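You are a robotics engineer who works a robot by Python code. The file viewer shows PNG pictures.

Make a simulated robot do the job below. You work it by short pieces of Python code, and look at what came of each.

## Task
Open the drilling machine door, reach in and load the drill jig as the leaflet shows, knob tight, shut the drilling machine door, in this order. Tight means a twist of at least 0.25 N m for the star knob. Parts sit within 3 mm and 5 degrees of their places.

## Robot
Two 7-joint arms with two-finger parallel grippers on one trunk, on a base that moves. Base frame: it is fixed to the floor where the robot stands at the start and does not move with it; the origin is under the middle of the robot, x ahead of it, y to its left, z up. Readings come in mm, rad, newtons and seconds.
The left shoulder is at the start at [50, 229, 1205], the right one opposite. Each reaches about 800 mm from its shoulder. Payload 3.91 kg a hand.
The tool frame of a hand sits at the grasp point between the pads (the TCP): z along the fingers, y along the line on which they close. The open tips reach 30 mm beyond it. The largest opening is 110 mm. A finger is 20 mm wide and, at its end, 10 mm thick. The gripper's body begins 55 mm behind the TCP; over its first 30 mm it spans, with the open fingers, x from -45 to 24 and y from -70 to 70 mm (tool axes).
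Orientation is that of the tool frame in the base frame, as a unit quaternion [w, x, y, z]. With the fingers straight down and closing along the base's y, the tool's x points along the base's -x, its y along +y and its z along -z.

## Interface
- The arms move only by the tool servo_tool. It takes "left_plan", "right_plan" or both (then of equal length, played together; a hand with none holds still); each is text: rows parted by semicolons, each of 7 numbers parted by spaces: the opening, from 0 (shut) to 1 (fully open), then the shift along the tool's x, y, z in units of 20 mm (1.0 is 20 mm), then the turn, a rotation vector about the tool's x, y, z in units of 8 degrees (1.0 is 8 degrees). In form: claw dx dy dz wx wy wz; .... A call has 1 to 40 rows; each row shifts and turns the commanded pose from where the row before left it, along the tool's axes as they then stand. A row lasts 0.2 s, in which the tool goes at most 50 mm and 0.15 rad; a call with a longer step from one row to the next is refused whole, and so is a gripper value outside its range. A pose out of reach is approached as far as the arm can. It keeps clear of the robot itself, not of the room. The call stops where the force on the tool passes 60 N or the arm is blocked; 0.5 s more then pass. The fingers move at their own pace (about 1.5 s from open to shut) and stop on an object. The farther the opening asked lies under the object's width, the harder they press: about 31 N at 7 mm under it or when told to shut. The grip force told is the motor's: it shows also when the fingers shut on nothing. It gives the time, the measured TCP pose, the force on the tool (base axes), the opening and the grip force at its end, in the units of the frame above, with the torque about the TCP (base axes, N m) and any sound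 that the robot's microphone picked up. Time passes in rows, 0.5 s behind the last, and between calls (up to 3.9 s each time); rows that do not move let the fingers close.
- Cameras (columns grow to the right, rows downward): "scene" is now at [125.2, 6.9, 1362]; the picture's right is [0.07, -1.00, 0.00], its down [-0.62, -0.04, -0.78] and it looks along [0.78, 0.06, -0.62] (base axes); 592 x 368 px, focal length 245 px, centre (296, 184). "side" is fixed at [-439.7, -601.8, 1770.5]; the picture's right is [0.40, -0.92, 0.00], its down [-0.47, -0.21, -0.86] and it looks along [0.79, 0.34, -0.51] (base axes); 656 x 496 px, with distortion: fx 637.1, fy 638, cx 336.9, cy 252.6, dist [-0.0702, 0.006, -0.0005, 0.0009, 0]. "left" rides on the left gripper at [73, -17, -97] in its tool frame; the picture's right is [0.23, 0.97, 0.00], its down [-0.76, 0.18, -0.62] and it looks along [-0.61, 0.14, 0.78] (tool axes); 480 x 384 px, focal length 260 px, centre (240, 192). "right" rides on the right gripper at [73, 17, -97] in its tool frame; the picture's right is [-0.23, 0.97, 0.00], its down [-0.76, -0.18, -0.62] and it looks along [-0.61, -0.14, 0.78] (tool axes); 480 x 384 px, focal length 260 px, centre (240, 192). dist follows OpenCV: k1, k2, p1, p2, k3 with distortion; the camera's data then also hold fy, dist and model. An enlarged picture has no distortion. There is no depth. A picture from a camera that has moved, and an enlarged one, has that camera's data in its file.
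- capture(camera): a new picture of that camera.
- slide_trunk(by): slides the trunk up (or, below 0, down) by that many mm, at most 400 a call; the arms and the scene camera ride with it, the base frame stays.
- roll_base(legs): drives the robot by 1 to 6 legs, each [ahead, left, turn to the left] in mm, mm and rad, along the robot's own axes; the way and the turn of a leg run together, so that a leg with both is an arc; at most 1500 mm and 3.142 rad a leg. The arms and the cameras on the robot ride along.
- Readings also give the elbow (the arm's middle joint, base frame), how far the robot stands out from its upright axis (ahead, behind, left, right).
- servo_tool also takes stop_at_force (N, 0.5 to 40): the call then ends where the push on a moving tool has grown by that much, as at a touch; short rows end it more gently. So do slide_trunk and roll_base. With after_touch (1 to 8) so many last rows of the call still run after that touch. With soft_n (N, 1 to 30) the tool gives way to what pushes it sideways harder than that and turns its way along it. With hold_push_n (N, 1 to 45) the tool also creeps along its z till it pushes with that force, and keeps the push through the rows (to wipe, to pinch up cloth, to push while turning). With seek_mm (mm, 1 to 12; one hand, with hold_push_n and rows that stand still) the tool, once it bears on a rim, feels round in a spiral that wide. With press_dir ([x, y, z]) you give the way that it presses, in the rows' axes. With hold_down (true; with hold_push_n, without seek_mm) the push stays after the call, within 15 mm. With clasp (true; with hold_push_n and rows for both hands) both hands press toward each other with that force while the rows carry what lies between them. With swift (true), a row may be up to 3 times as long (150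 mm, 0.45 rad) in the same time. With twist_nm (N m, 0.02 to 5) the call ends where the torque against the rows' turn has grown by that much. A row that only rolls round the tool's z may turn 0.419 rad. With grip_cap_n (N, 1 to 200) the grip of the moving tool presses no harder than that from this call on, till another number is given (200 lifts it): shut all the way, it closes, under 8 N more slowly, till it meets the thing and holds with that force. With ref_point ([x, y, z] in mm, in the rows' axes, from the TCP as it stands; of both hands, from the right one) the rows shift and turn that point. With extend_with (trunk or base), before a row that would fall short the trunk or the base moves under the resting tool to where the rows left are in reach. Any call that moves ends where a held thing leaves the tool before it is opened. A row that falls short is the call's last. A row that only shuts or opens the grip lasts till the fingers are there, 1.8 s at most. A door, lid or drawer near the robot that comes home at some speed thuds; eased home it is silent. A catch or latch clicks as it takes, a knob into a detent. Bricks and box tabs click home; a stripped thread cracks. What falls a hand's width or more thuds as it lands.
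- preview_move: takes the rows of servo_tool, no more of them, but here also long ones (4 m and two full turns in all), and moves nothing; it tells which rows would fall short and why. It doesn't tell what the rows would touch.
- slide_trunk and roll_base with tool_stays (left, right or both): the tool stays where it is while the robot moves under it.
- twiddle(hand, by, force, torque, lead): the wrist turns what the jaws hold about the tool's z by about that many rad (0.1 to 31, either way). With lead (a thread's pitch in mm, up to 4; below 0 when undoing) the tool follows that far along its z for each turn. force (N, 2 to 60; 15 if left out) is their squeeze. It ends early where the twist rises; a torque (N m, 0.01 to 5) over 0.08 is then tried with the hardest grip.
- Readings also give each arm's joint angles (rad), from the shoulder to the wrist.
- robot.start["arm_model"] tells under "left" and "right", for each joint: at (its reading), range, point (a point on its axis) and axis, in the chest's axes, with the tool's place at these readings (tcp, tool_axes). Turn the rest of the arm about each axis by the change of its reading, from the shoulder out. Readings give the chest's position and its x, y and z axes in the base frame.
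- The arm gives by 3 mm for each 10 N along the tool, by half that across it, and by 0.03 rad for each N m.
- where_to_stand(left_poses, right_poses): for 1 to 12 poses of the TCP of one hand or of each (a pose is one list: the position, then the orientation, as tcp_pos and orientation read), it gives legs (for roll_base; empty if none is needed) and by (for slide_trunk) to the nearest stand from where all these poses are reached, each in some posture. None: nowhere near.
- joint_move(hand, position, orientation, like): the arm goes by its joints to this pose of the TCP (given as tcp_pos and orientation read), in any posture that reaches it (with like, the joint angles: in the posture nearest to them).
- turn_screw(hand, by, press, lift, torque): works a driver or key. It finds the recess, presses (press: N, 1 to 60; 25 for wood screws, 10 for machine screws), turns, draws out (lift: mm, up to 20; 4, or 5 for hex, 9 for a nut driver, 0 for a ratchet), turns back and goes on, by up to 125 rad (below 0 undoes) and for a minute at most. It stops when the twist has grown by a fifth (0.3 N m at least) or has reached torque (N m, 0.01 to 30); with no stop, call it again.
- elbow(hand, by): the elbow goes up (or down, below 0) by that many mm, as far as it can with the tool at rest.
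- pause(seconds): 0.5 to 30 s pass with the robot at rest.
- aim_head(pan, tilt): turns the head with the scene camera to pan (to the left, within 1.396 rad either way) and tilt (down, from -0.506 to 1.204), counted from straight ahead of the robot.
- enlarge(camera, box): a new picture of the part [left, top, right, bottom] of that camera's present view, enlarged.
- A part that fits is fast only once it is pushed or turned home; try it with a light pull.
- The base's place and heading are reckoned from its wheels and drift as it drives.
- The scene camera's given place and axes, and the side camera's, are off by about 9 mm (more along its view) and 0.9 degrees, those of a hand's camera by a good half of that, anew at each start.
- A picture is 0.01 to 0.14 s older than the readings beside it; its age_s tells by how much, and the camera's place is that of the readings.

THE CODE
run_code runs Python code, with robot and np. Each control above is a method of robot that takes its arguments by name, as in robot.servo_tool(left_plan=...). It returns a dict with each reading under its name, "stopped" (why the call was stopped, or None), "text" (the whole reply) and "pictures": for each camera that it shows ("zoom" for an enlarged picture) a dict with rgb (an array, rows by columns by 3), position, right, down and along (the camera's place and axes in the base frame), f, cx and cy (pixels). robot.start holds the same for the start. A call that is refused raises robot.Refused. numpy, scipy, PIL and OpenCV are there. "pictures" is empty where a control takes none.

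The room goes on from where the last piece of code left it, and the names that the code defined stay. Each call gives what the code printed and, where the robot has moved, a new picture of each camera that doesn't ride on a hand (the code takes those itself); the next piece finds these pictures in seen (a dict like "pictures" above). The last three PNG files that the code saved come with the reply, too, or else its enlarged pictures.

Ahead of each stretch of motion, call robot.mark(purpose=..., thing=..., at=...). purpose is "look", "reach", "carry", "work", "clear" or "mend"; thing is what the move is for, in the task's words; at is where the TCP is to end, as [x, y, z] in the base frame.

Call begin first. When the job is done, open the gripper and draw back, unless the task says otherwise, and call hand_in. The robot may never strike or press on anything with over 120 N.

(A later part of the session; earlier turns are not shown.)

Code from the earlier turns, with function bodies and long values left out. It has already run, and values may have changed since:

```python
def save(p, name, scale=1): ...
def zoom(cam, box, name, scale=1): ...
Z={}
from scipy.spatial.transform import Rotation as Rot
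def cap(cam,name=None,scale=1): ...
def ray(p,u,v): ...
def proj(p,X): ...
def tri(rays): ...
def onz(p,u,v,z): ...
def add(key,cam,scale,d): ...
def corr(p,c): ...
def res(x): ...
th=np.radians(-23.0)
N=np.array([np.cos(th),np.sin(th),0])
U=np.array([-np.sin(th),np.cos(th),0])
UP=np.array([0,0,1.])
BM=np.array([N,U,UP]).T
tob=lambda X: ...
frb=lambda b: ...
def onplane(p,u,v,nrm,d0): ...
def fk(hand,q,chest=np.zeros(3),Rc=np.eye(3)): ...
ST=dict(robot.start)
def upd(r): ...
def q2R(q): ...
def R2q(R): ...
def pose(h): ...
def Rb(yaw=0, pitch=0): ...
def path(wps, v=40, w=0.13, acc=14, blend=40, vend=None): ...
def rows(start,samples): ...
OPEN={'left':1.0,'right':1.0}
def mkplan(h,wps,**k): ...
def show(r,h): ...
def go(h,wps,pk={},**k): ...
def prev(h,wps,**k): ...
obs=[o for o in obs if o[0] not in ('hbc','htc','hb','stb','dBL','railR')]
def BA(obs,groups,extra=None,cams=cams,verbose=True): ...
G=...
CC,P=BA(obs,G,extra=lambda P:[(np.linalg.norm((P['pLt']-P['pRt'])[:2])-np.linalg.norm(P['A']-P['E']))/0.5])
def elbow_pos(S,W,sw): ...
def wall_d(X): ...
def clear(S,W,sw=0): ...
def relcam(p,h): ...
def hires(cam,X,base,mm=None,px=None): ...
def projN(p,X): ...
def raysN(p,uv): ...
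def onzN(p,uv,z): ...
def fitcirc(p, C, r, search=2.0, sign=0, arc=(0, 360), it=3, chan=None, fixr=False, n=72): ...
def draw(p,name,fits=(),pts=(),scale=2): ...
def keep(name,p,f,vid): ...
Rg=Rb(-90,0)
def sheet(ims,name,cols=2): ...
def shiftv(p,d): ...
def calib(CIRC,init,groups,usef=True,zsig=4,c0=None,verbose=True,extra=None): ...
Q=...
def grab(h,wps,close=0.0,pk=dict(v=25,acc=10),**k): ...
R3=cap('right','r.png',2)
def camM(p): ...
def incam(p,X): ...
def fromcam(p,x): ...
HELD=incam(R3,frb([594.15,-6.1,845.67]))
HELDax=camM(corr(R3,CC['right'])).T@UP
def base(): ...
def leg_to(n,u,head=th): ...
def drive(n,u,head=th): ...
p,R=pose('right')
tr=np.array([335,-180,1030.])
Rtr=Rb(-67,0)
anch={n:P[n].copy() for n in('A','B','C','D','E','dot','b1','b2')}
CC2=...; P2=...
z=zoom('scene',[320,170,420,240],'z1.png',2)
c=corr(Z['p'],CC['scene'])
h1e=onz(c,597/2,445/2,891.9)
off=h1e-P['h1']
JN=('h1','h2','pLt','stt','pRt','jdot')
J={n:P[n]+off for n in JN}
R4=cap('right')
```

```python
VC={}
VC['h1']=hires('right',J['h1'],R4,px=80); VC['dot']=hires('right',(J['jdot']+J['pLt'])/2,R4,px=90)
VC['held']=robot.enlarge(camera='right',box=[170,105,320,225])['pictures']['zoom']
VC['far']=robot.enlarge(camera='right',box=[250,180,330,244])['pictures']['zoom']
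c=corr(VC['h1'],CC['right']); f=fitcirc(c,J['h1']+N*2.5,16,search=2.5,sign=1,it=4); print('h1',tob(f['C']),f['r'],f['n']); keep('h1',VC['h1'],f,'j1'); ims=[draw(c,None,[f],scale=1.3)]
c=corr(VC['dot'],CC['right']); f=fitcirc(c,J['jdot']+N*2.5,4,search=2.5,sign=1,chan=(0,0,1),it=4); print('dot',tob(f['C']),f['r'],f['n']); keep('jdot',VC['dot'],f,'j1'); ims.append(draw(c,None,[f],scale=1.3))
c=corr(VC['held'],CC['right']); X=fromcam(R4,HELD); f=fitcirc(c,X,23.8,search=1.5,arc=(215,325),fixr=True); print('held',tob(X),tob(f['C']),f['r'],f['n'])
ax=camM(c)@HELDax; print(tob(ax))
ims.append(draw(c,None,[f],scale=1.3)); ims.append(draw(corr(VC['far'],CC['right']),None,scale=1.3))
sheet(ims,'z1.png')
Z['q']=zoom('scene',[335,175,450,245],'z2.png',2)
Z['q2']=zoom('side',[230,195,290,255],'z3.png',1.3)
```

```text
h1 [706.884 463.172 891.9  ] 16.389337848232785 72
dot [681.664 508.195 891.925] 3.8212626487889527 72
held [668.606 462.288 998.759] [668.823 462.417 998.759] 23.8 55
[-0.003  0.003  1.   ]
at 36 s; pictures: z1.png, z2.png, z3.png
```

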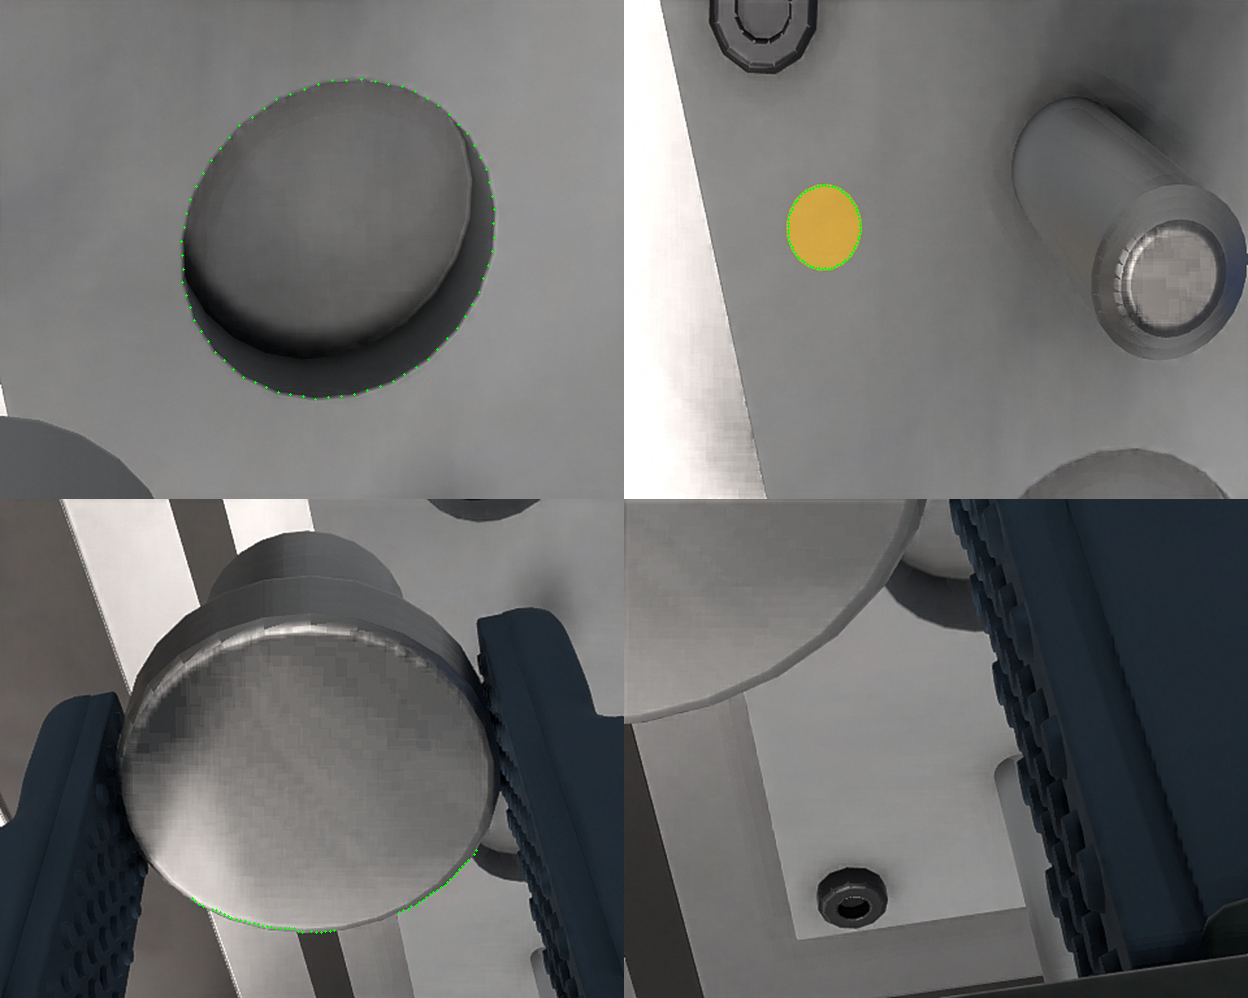

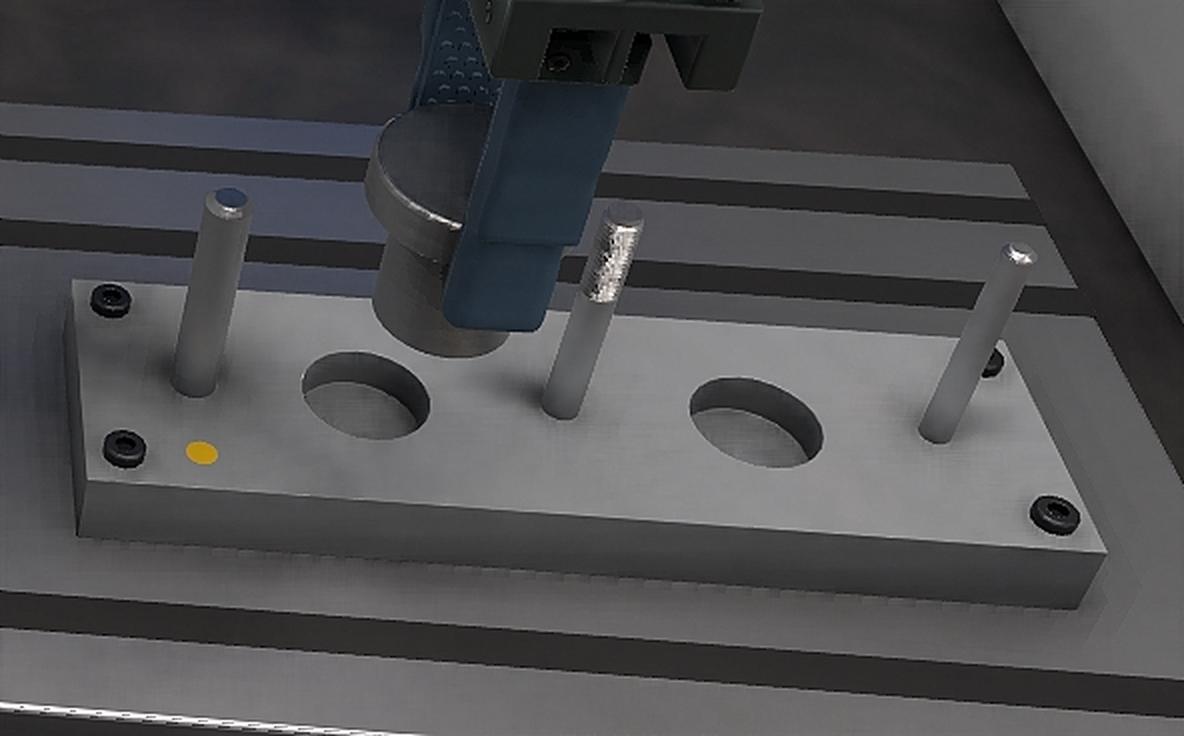

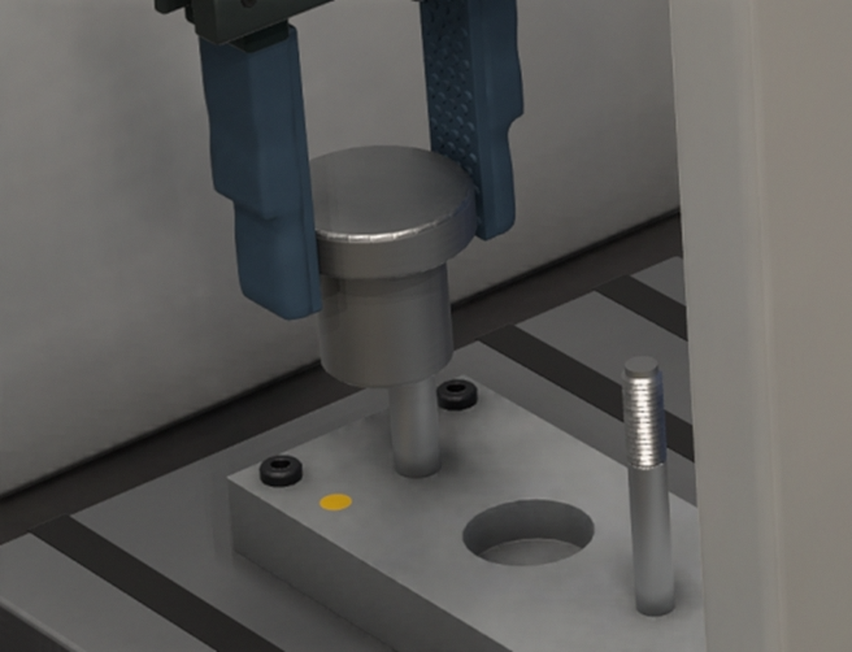

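```python
c=corr(VC['held'],CC['right']); X=frb([668.75,462.4,998.76])
for dep in (40,44,48):
    f=fitcirc(c,X-UP*dep,16,search=2.5,arc=(35,125),it=4); print(dep,tob(f['C']),round(f['r'],2),f['n'])
HELD=incam(R4,X)
J['h1']=frb([706.88,463.17,891.9]); J['jdot']=frb([681.66,508.2,891.9])
def Rtool(p,h='right'):
    return camM(p)@RELM.T
RELM=Rot.from_matrix([relM for relM in (np.array([[-0.228,-0.762,-0.607],[0.974,-0.178,-0.142],[0,-0.623,0.782]]),np.array([[-0.225,-0.761,-0.608],[0.974,-0.177,-0.14],[-0.001,-0.624,0.781]]),np.array([[-0.226,-0.762,-0.607],[0.974,-0.177,-0.141],[0,-0.624,0.782]]),relcam(R4,'right')[1])]).mean().as_matrix()
print(relcam(R4,'right')[0])
p,R=pose('right')
d=J['h1']+UP*(44+8)-X
r=go('right',[(p+d*[1,1,0]+UP*-8,R,0.0),(p+d,R,0.0)],pk=dict(v=25,acc=8,blend=18))
R5=cap('right'); draw(corr(R5,CC['right']),'r.png',pts=[J['h1'],J['jdot'],fromcam(R5,HELD)])
print('held',tob(fromcam(R5,HELD)),'axis',tob(camM(corr(R5,CC['right']))@HELDax))
```

```text
40 [669.051 464.728 958.76 ] 15.55 71
44 [668.653 462.763 954.76 ] 15.95 71
48 [668.246 460.786 950.76 ] 16.36 71
[ 73.695  16.959 -99.053]
stopped: None | t 37.8 | tcp(b) [709.2 464.  957.2] F(b) [ 0.3 -0.4 -4. ] T(b) [ 0.01 -0.01  0.  ] w 47.2 g 30.5
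   elbow(b) [ 450.  325. 1210.] q [1.6, 0.269, -1.897, 0.857, -1.339, 1.351, -1.007] chest [327.9, 531.3, 1205.8] z(b) [ 0.002 -0.001 -1.   ] y(b) [ 1.    -0.     0.002]
    ["right joints allow a turn about the tool's z of: [4.189, -1.92]"]
   rows 7 miss [ 2.4 -0.4 -1. ]
held [708.323 462.75  942.042] axis [-0.003  0.004  1.   ]
at 38 s; pictures: scene, side, r.png
```

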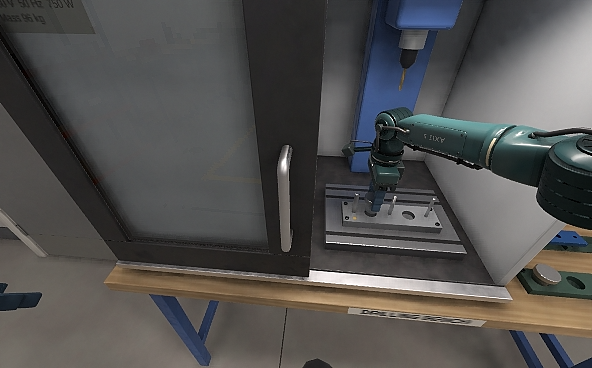

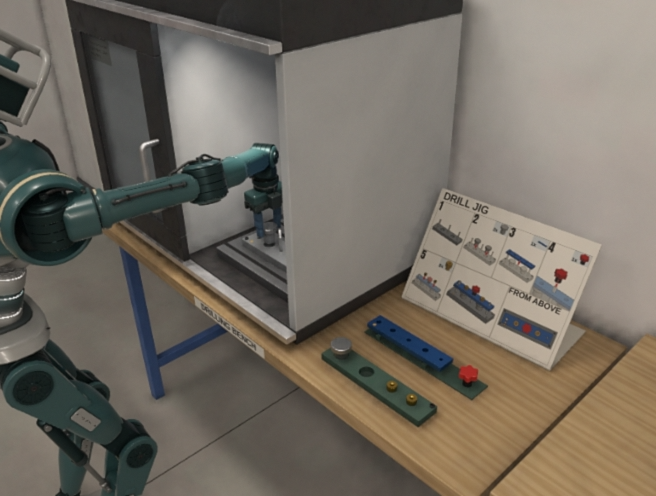

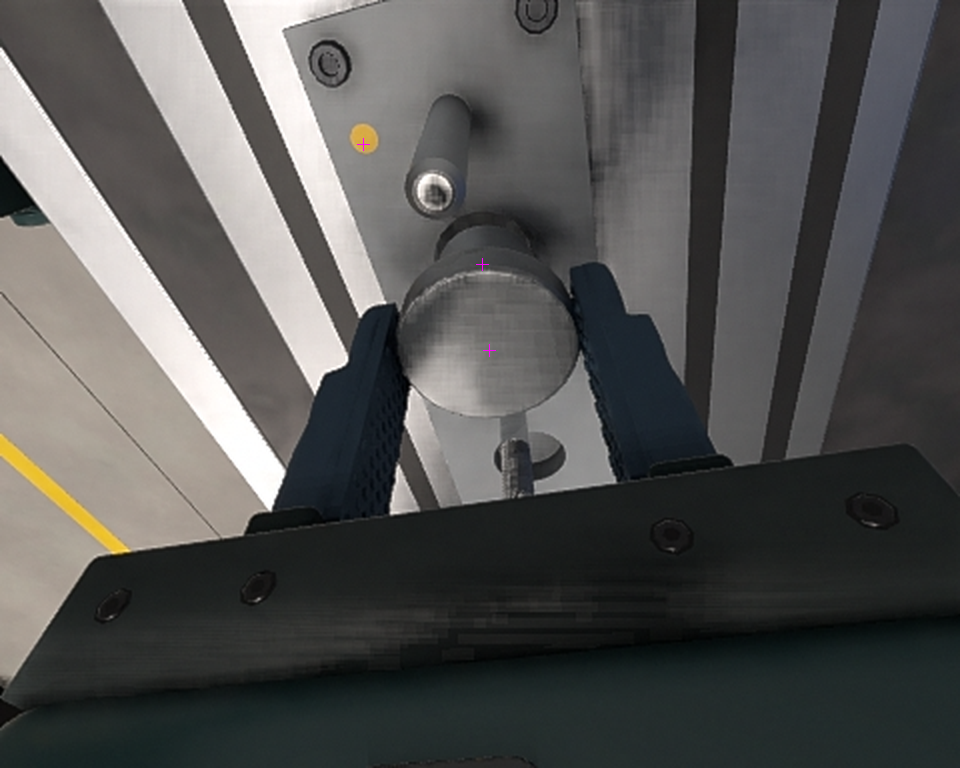

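```python
VD={}
VD['h1']=robot.enlarge(camera='right',box=[202,85,282,149])['pictures']['zoom']
VD['dot']=robot.enlarge(camera='right',box=[140,10,260,106])['pictures']['zoom']
VD['h2']=robot.enlarge(camera='right',box=[225,192,305,256])['pictures']['zoom']
ims=[]
c=corr(VD['dot'],CC['right']); f=fitcirc(c,J['jdot']+U*2,3.9,search=2,sign=1,chan=(0,0,1),it=4); print('dot',tob(f['C']),f['r'],f['n']); keep('jdot',VD['dot'],f,'j2'); ims.append(draw(c,None,[f],scale=1.3)); dd=f['C']-J['jdot']
c=corr(VD['h1'],CC['right']); f=fitcirc(c,J['h1']+dd,16.4,search=1.2,sign=1,arc=(20,130),fixr=True); print('h1',tob(f['C']),f['r'],f['n']); keep('h1',VD['h1'],f,'j2')
X=fromcam(R5,HELD); f2=fitcirc(c,X-UP*44.5,16,search=1.2,arc=(40,130),fixr=True); print('stem',tob(f2['C']),f2['n']); ims.append(draw(c,None,[f,f2],scale=1.3))
c=corr(VD['h2'],CC['right']); f=fitcirc(c,J['h1']+dd-U*100,16.4,search=2.5,sign=1,it=4); print('h2',tob(f['C']),f['r'],f['n']); keep('h2',VD['h2'],f,'j2'); ims.append(draw(c,None,[f],scale=1.3))
sheet(ims,'z1.png')
Z['q']=zoom('scene',[335,175,435,237],'z2.png',2)
Z['q2']=zoom('side',[235,205,295,265],'z3.png',1.3)
```

```text
dot [682.401 509.551 891.9  ] 3.7705846645820027 72
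h1 [707.318 464.802 891.9  ] 16.4 63
stem [708.146 462.904 897.542] 72
h2 [706.284 366.375 891.9  ] 16.242637505327163 51
at 38 s; pictures: z1.png, z2.png, z3.png
```

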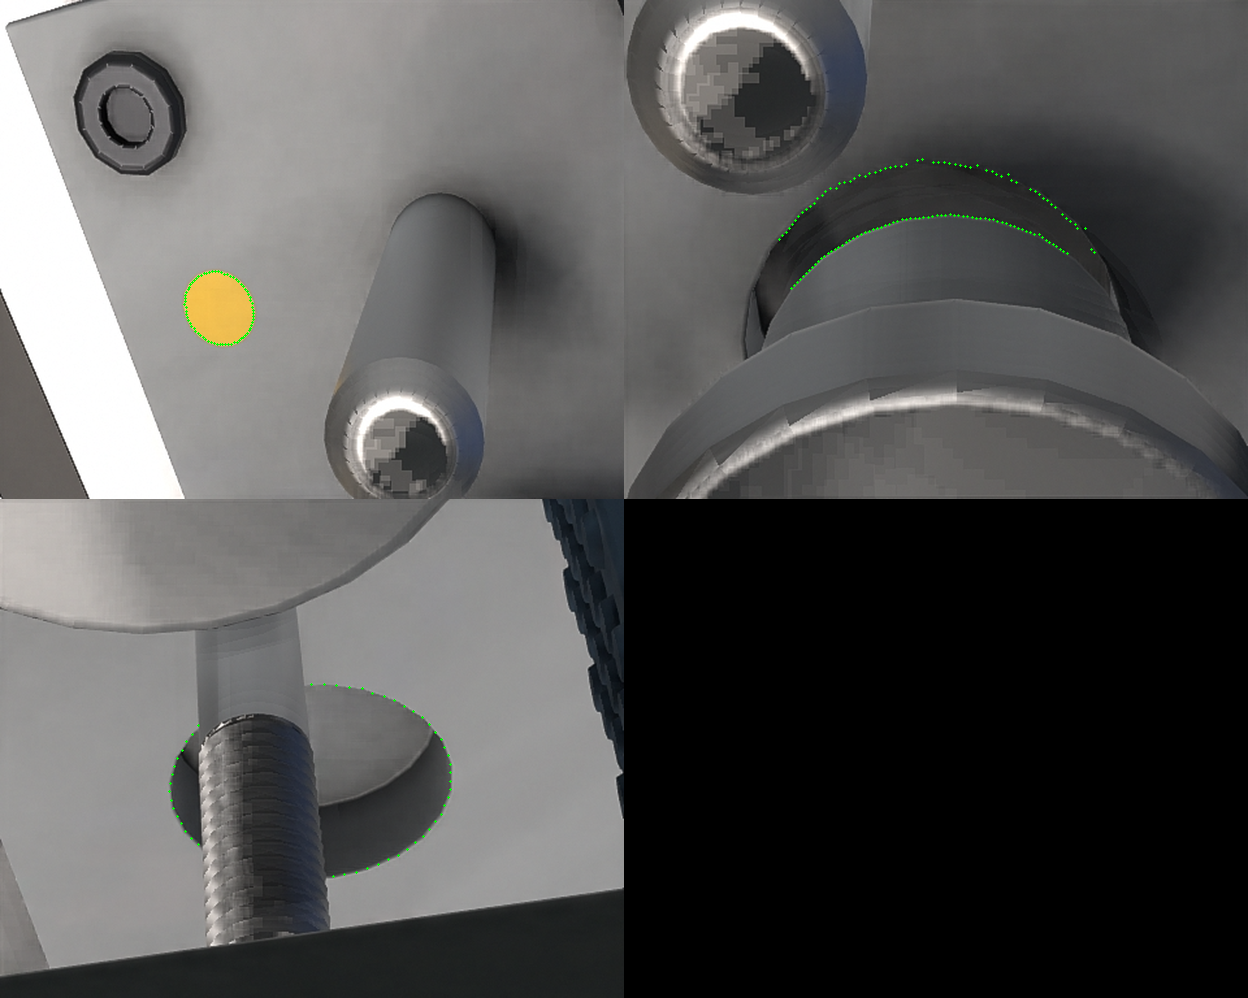

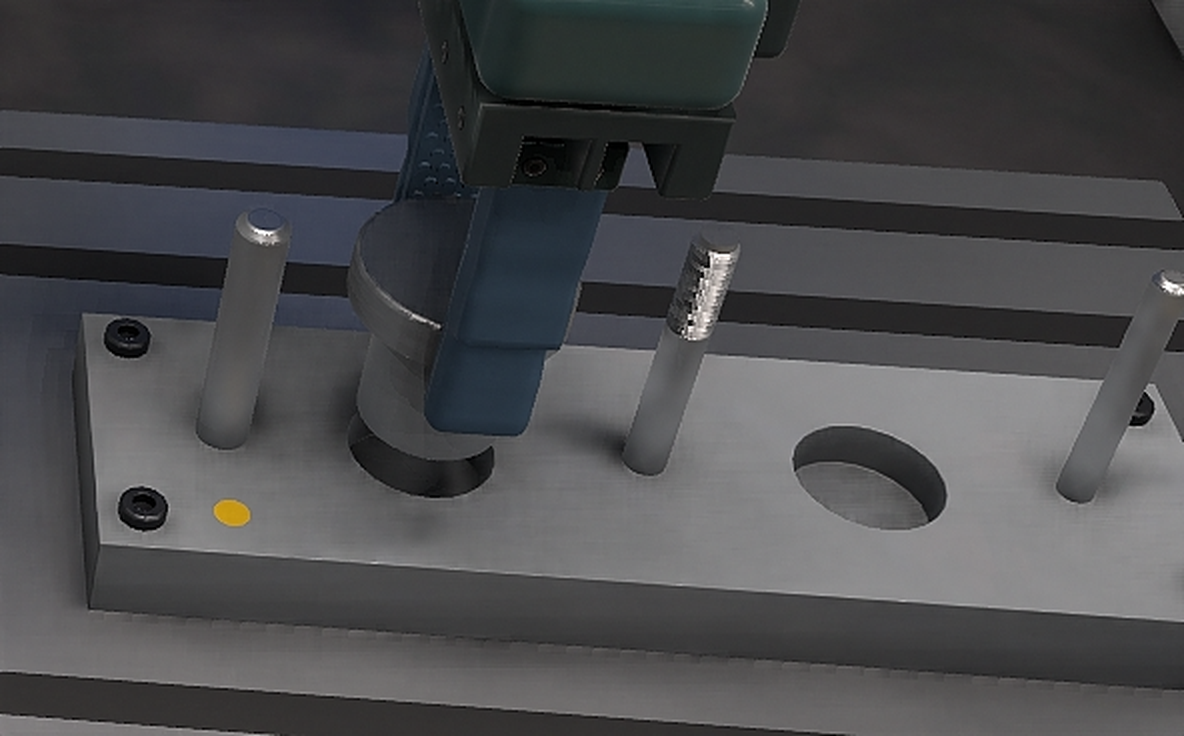

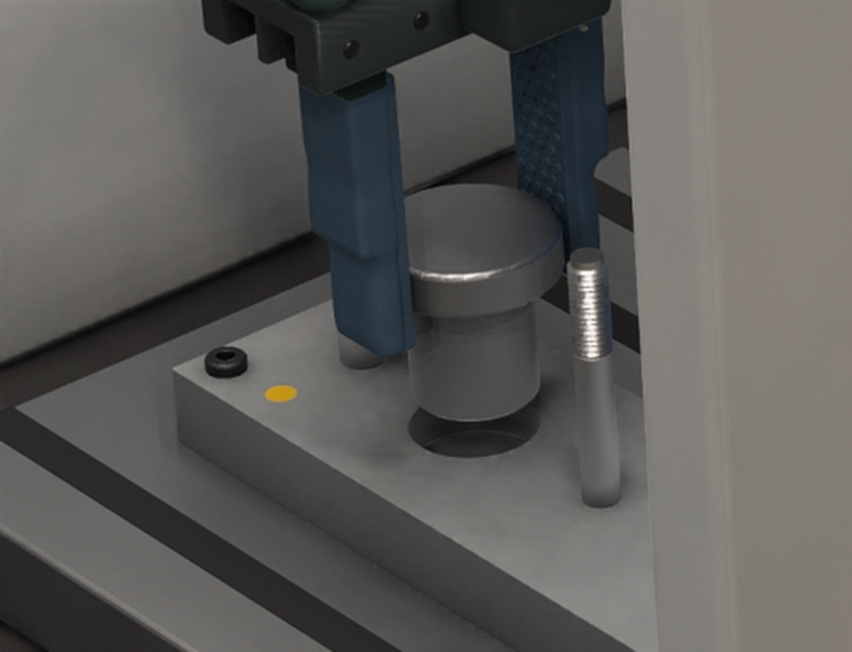

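```python
p,R=pose('right'); z0=R5['position'][2]
d=frb([-1.15,0.7,0])
r=go('right',[(p+d-UP*3,R,0.0),(p+d-UP*24,R,0.0)],pk=dict(v=4,acc=3,blend=1),stop_at_force=8)
R6=cap('right','r.png',2); print('sank',z0-R6['position'][2],'held',tob(fromcam(R6,HELD)))
Z['q2']=zoom('side',[235,205,295,265],'z3.png',1.3)
```

```text
stopped: None | t 39.7 | tcp(b) [707.2 464.5 937.3] F(b) [-0.6 -2.4  2.2] T(b) [-0.09  0.06  0.02] w 47.2 g 31.0
   elbow(b) [ 450.  330. 1198.] q [1.562, 0.257, -1.902, 0.834, -1.351, 1.319, -1.014] chest [327.4, 531.4, 1205.9] z(b) [ 0.002 -0.001 -1.   ] y(b) [ 1.    -0.     0.002]
    ["right joints allow a turn about the tool's z of: [4.189, -1.92]"]
   rows 8 miss [-0.8 -0.2  4.1]
sank 21.0 held [707.451 463.454 920.921]
at 40 s; pictures: scene, side, r.png, z3.png
```

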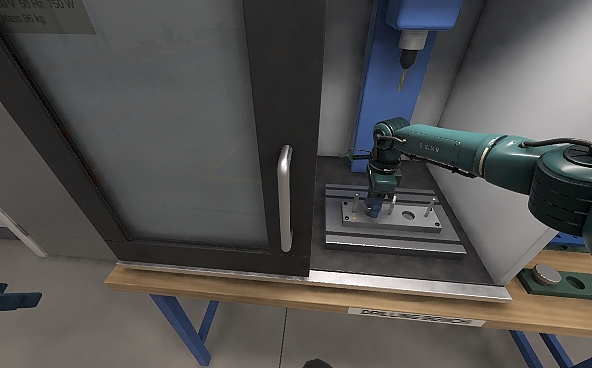

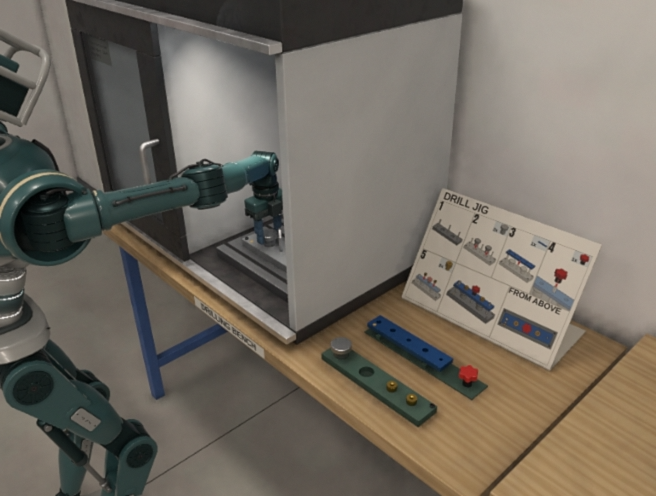

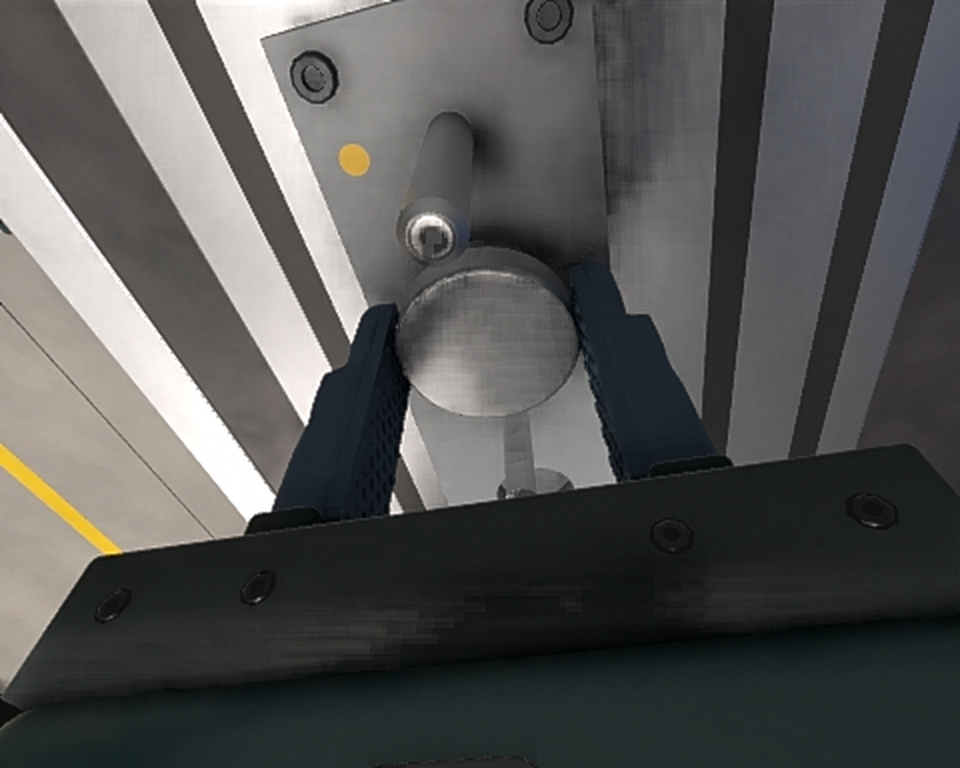

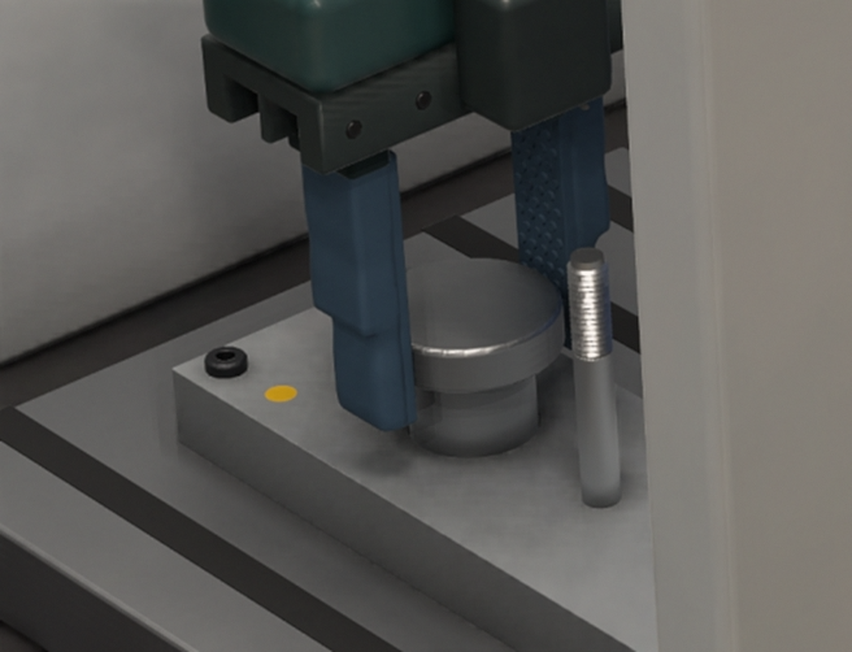

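```python
Z['r']=zoom('scene',[470,220,592,320],'z1.png',2)
c=corr(Z['r'],CC['scene'])
off=frb([-0.1,-10.5,0])
draw(c,'z1.png',pts=[P['k1']+off,P['A']+off,frb([550,176,850]),frb([550,198,850]),frb([550,176,1000])])
print(tob(P['k1']+off))
Rk=Rb(-30,0)
p,R=pose('right')
wp=[(p+UP*70,R,0.62),(frb([420,420,1010]),Rb(-80,0),0.66),(frb([420,70,990]),Rb(-40,0),0.66),(P['k1']+off+UP*85,Rk,0.66)]
prev('right',wp,blend=70)
```

```text
[593.512  64.544 845.666]
25 every row is in reach
at 40 s; pictures: scene, side, z1.png
```

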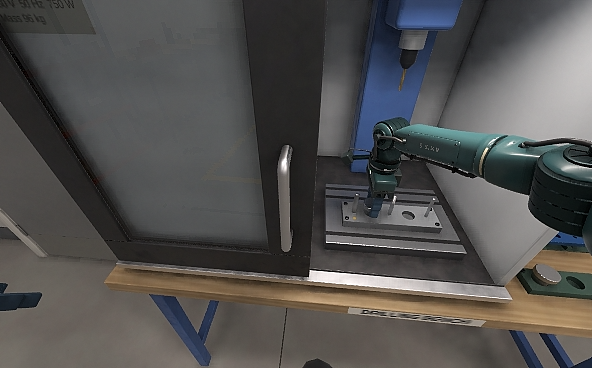

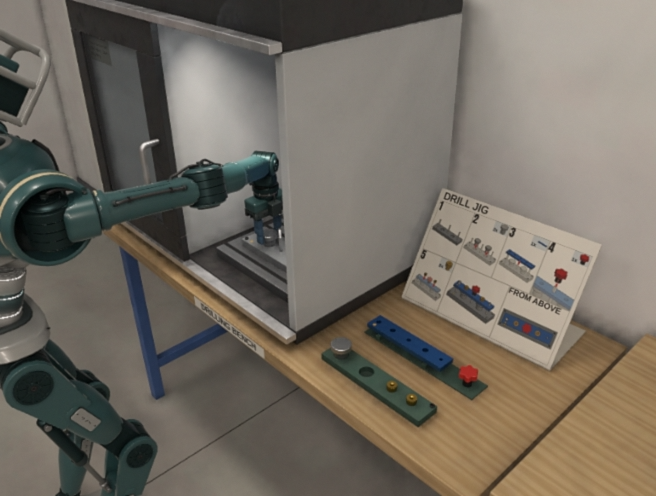

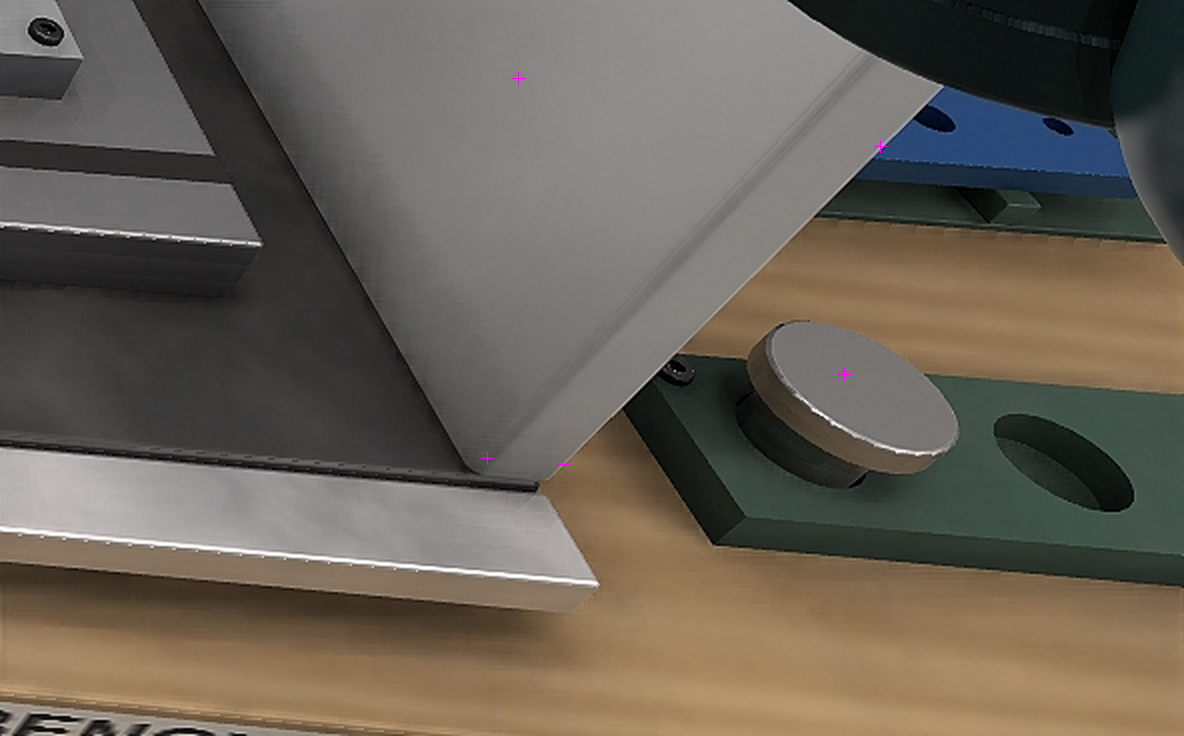

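```python
HP=np.array([[x,y,z] for x in(-45,-10,24) for y in(-72,0,72) for z in(-55,-120)]+[[x,y,-100] for x in(60,102) for y in(-8,42)]+[[55*np.cos(a),55*np.sin(a),-190] for a in np.arange(8)*np.pi/4])
def wallclear(sm,du=-10,dn=0,extra=None):
    m=[]
    for p,R,o in sm:
        X=(p+(HP if extra is None else np.r_[HP,extra])@R.T)@BM-[dn,du,0]; m.append(wall_d(X).min())
    return np.round(m).astype(int)
k1e=frb([590,63.5,845.7])
wp=[(p+UP*70,R,0.62),(frb([420,420,1010]),Rb(-80,0),0.66),(frb([420,55,990]),Rb(-35,0),0.66),(k1e+UP*85,Rk,0.66)]
sm=path([(p,R,0.6)]+wp,blend=70); print(wallclear(sm))
robot.mark(purpose='clear',thing='first blank',at=list(p+UP*70))
n1=4
r=upd(robot.servo_tool(right_plan=rows((p,R),[(p,R,0.6)]))); OPEN['right']=0.6
robot.mark(purpose='reach',thing='second blank',at=list(k1e+UP*14))
r=go('right',wp,pk=dict(blend=70))
R7=cap('right'); draw(corr(R7,CC['right']),'r.png',pts=[k1e])
```

```text
[211 211 209 205 199 193 187 183 185 185 171 150 120  91  64  44  41  47  65  75  72  58  42  40  39  34]
stopped: None | t 46.9 | tcp(b) [588.9  62.6 927.8] F(b) [ 0.1 -0.6 -0.4] T(b) [ 0.01 -0.02 -0.04] w 71.2 g 0.0
   elbow(b) [ 311.  123. 1207.] q [1.599, 1.072, -2.016, 0.962, -1.306, 1.243, -2.765] chest [326.9, 530.2, 1214.4] z(b) [-0.002  0.004 -1.   ] y(b) [0.505 0.863 0.003]
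    ["right joints allow a turn about the tool's z of: [5.76, -0.175]"]
   rows 26 miss [-1.1 -0.9 -2.9]
at 47 s; pictures: scene, side, r.png
```

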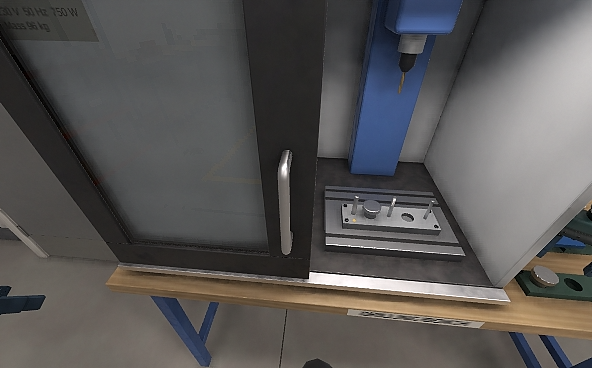

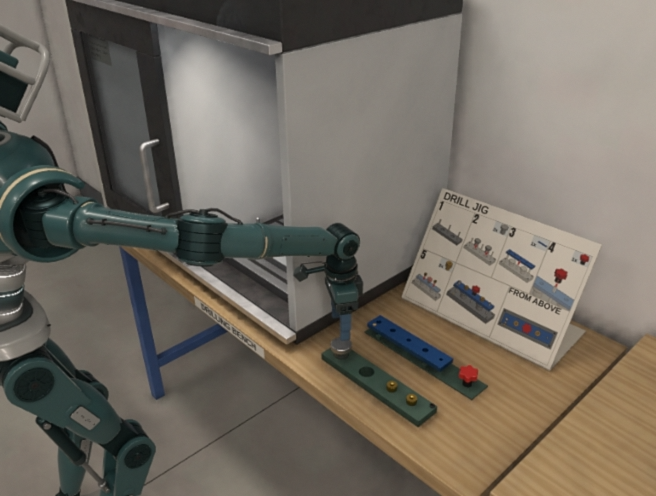

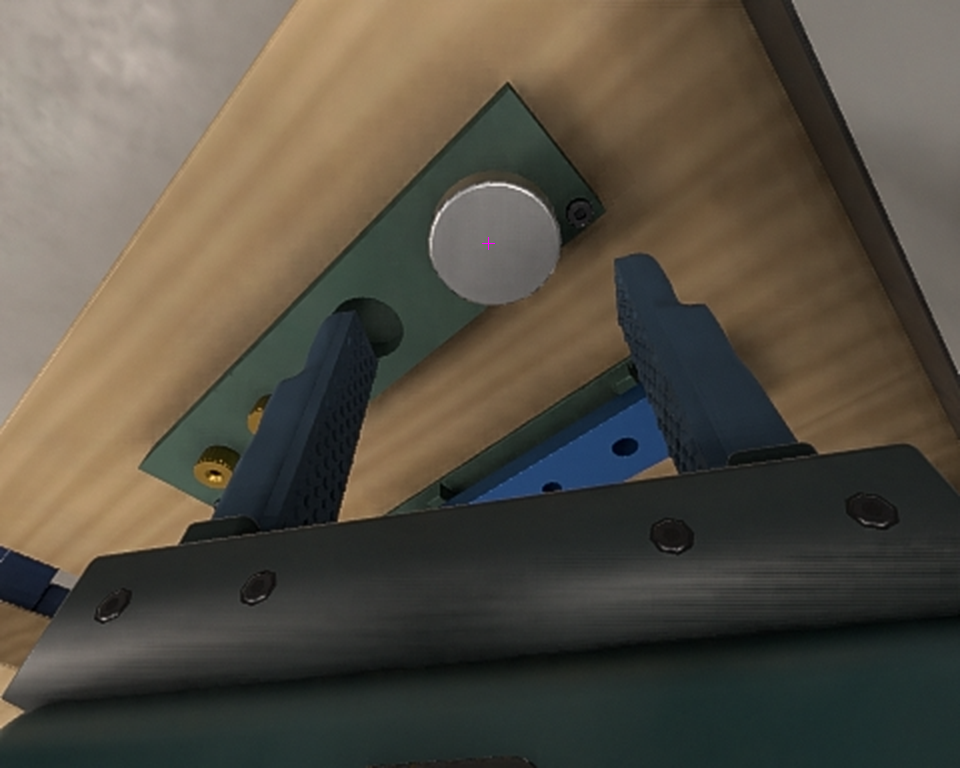

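```python
z=hires('right',k1e,R7,px=100); c=corr(z,CC['right'])
f=fitcirc(c,k1e,23.7,search=4,arc=(-110,50),it=4); print(tob(f['C']),f['r'],f['n'])
f=fitcirc(c,f['C'],23.75,search=1.5,arc=(-110,50),fixr=True); print(tob(f['C']),f['r'],f['n']); draw(c,'z1.png',[f],scale=1)
p,R=pose('right')
d=f['C']-(fromcam(R7,HELD)+R[:,0]*1.3)-UP*2; print('move',tob(d))
assert abs(d[2]+70)<8 and np.linalg.norm(d[:2])<8
r=grab('right',[(p+d+UP*35,Rk,0.62),(p+d,Rk,0.58)])
R8=cap('right','r.png',2)
z=robot.enlarge(camera='right',box=[170,105,320,225])['pictures']['zoom']; c=corr(z,CC['right'])
f=fitcirc(c,f['C'],23.8,search=2.5,arc=(-85,25),fixr=True,it=4); print('held',tob(f['C']),f['n'],incam(R8,f['C']),HELD); draw(c,'z2.png',[f],scale=1.5)
HELD2=incam(R8,f['C']); HELDax2=camM(corr(R8,CC['right'])).T@UP
```

```text
[592.606  63.8   845.7  ] 23.507336800820735 61
[592.334  63.937 845.7  ] 23.75 65
move [  3.086   0.818 -68.158]
stopped: None | t 49.4 | tcp(b) [591.2  64.7 860. ] F(b) [0.5 0.2 0.6] T(b) [-0.03 -0.04 -0.01] w 47.0 g 31.1
   elbow(b) [ 332.  140. 1174.] q [1.435, 0.99, -1.993, 0.836, -1.253, 1.131, -2.822] chest [327.7, 531.6, 1204.7] z(b) [-0.002 -0.006 -1.   ] y(b) [ 0.498  0.867 -0.006]
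    ["right joints allow a turn about the tool's z of: [5.934, -0.175]"]
   miss [-0.7  1.3  0.4]
held [591.366  63.52  845.7  ] 72 [  1.627  -8.427 133.184] [  2.419  -8.687 136.708]
at 49 s; pictures: scene, side, z1.png, r.png, z2.png
```

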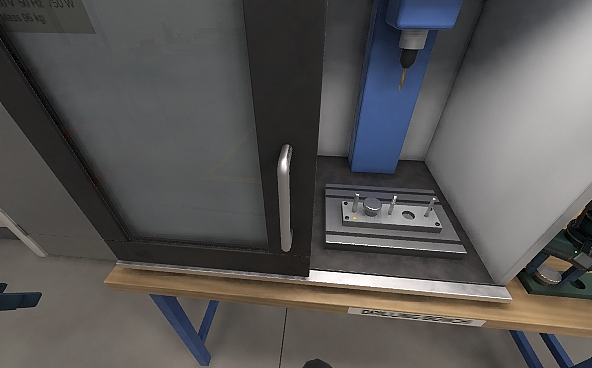

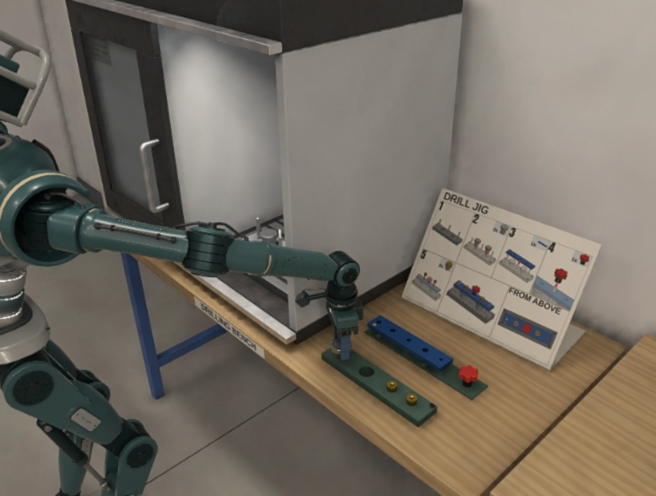

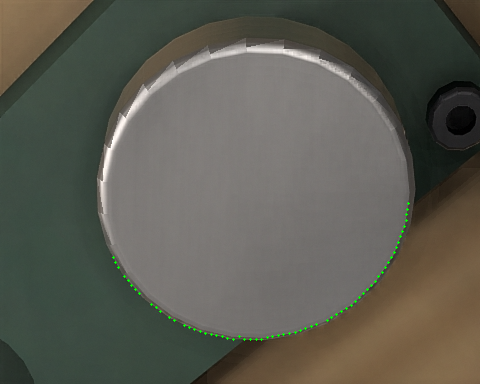

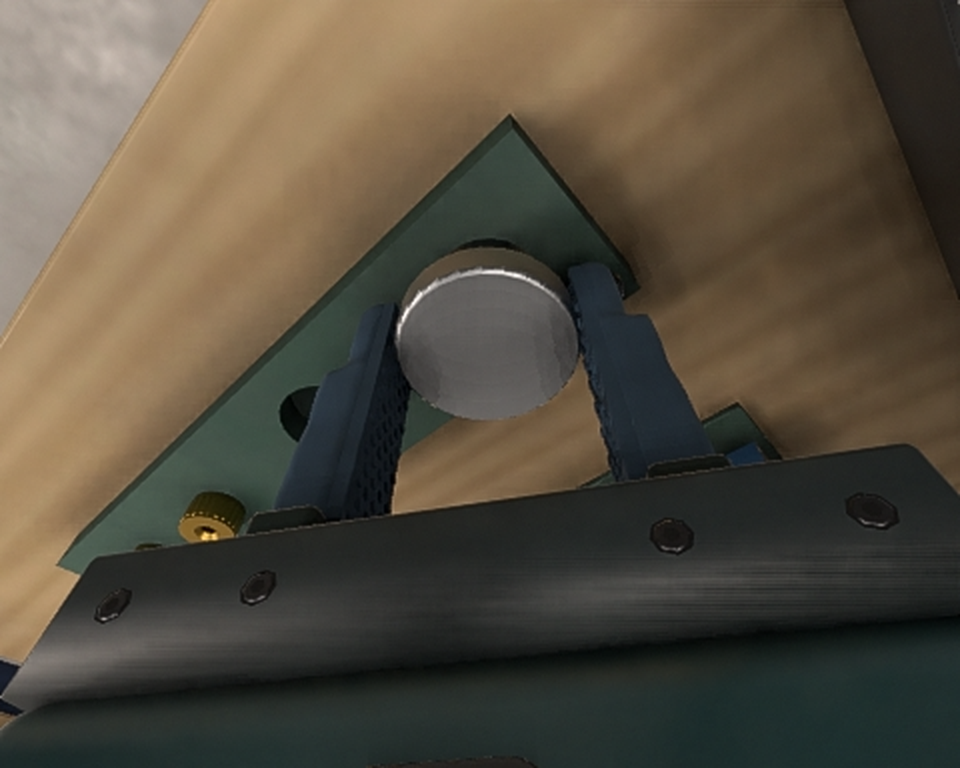

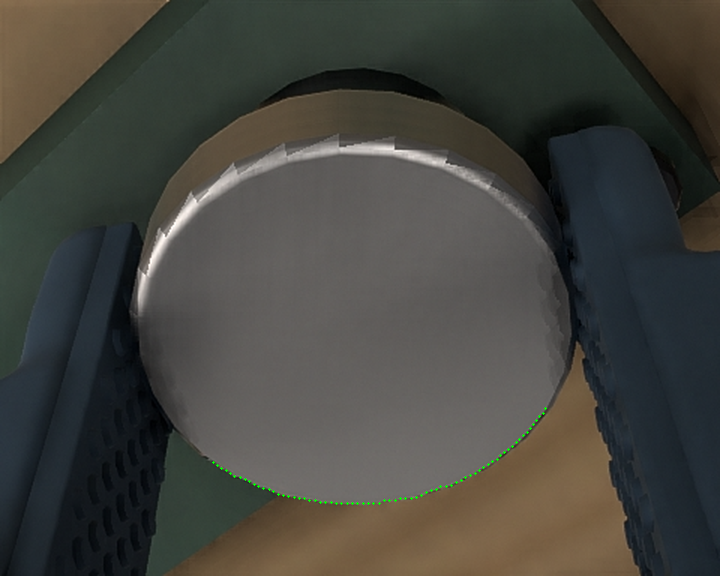

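```python
J['h1']=frb([707.0,463.4,889.3]); J['h2']=frb([705.9,363.4,889.3])
p,R=pose('right'); offt=R.T@(fromcam(R8,HELD2)-p); print(offt)
tgt=J['h2']+UP*(45+8)-Rg@offt
wp=[(p+UP*75,R,0),(frb([420,55,990]),Rb(-35,0),0),(frb([420,400,1010]),Rb(-80,0),0),(tgt-N*70+U*8+UP*45,Rg,0),(tgt+UP*40,Rg,0),(tgt,Rg,0)]
sm=path([(p,R,0)]+wp,blend=70); print(wallclear(sm)); prev('right',wp,blend=70,acc=10)
robot.mark(purpose='carry',thing='second blank',at=list(tgt-UP*20))
r=go('right',wp,pk=dict(blend=70,acc=10))
R9=cap('right'); draw(corr(R9,CC['right']),'r.png',pts=[J['h2'],fromcam(R9,HELD2)])
print('held',tob(fromcam(R9,HELD2)),'axis',tob(camM(corr(R9,CC['right']))@HELDax2))
```

```text
[-0.656 -0.821 14.293]
[ 32  32  37  39  42  61  73  74  61  44  41  49  72 100 129 148 157 149 135 128 123 118 114 110 110 110]
27 every row is in reach
stopped: None | t 55.2 | tcp(b) [706.2 365.1 955.7] F(b) [ 0.3 -0.4 -3.6] T(b) [0.01 0.   0.02] w 47.0 g 30.8
   elbow(b) [ 428.  262. 1205.] q [1.599, 0.483, -1.866, 0.925, -1.382, 1.358, -1.152] chest [327.5, 530.7, 1201.8] z(b) [ 0.004 -0.005 -1.   ] y(b) [1.    0.007 0.004]
    ["right joints allow a turn about the tool's z of: [4.189, -1.745]"]
   rows 27 miss [-0.5  1.  -0.9]
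held [705.224 363.811 944.018] axis [-0.01   0.004  1.   ]
at 55 s; pictures: scene, side, r.png
```

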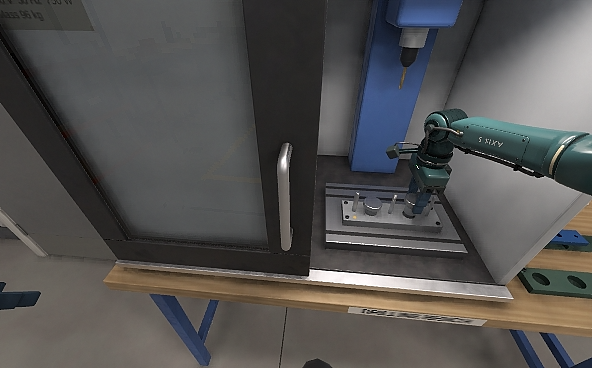

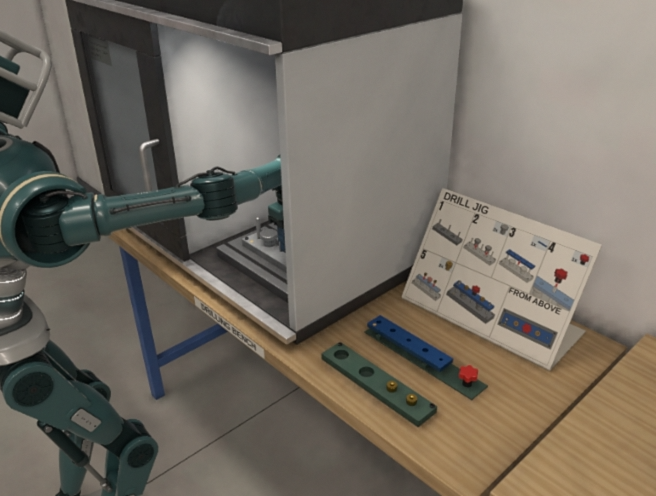

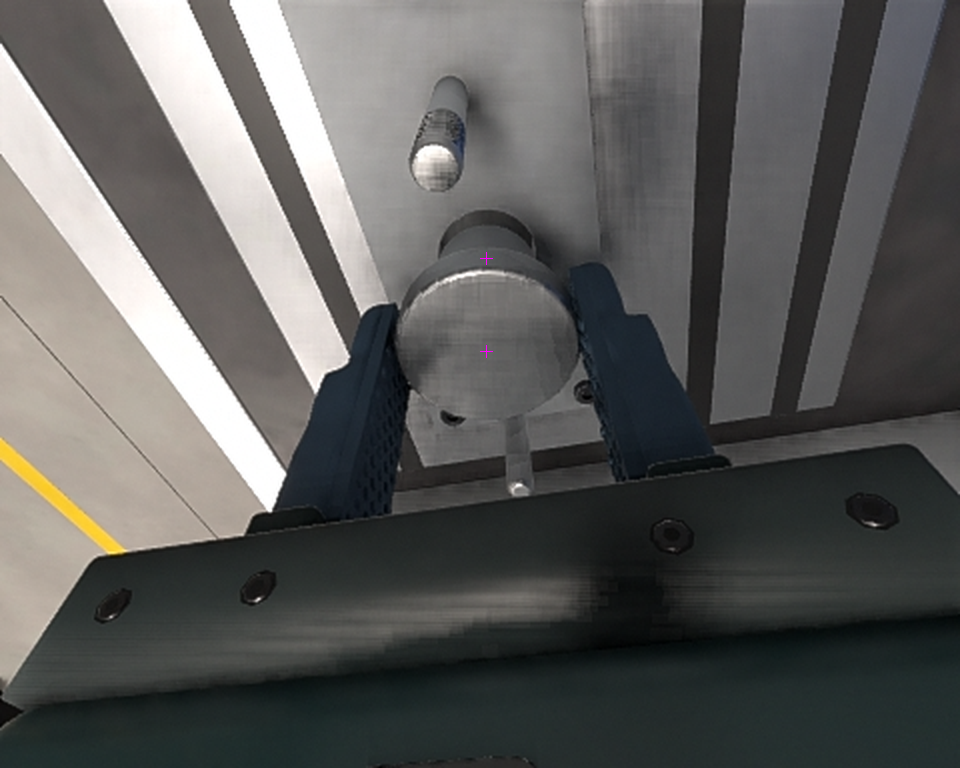

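```python
VE={}
VE['h2']=robot.enlarge(camera='right',box=[202,85,282,149])['pictures']['zoom']
VE['st']=robot.enlarge(camera='right',box=[180,34,260,98])['pictures']['zoom']
VE['pr']=robot.enlarge(camera='right',box=[200,180,300,260])['pictures']['zoom']
c=corr(VE['h2'],CC['right']); f=fitcirc(c,J['h2'],16.6,search=1.6,sign=1,arc=(20,150),fixr=True); print('h2',tob(f['C']),f['r'],f['n'])
X=fromcam(R9,HELD2); f2=fitcirc(c,X-UP*44.5,16,search=1.5,arc=(40,130),fixr=True); print('stem',tob(f2['C']),f2['n'])
ims=[draw(c,None,[f,f2],scale=1.3)]
c=corr(VE['st'],CC['right']); ims.append(draw(c,None,pts=[J['h2']+U*50+UP*h for h in (0,60,65,70)],scale=1.3))
c=corr(VE['pr'],CC['right']); ims.append(draw(c,None,pts=[J['h2']-U*45+UP*h for h in (0,55,60,65)],scale=1.3))
sheet(ims,'z1.png')
Z['q']=zoom('scene',[345,175,445,237],'z2.png',2)
```

```text
h2 [706.131 363.32  889.3  ] 16.6 71
stem [705.803 362.992 899.518] 72
at 55 s; pictures: z1.png, z2.png
```

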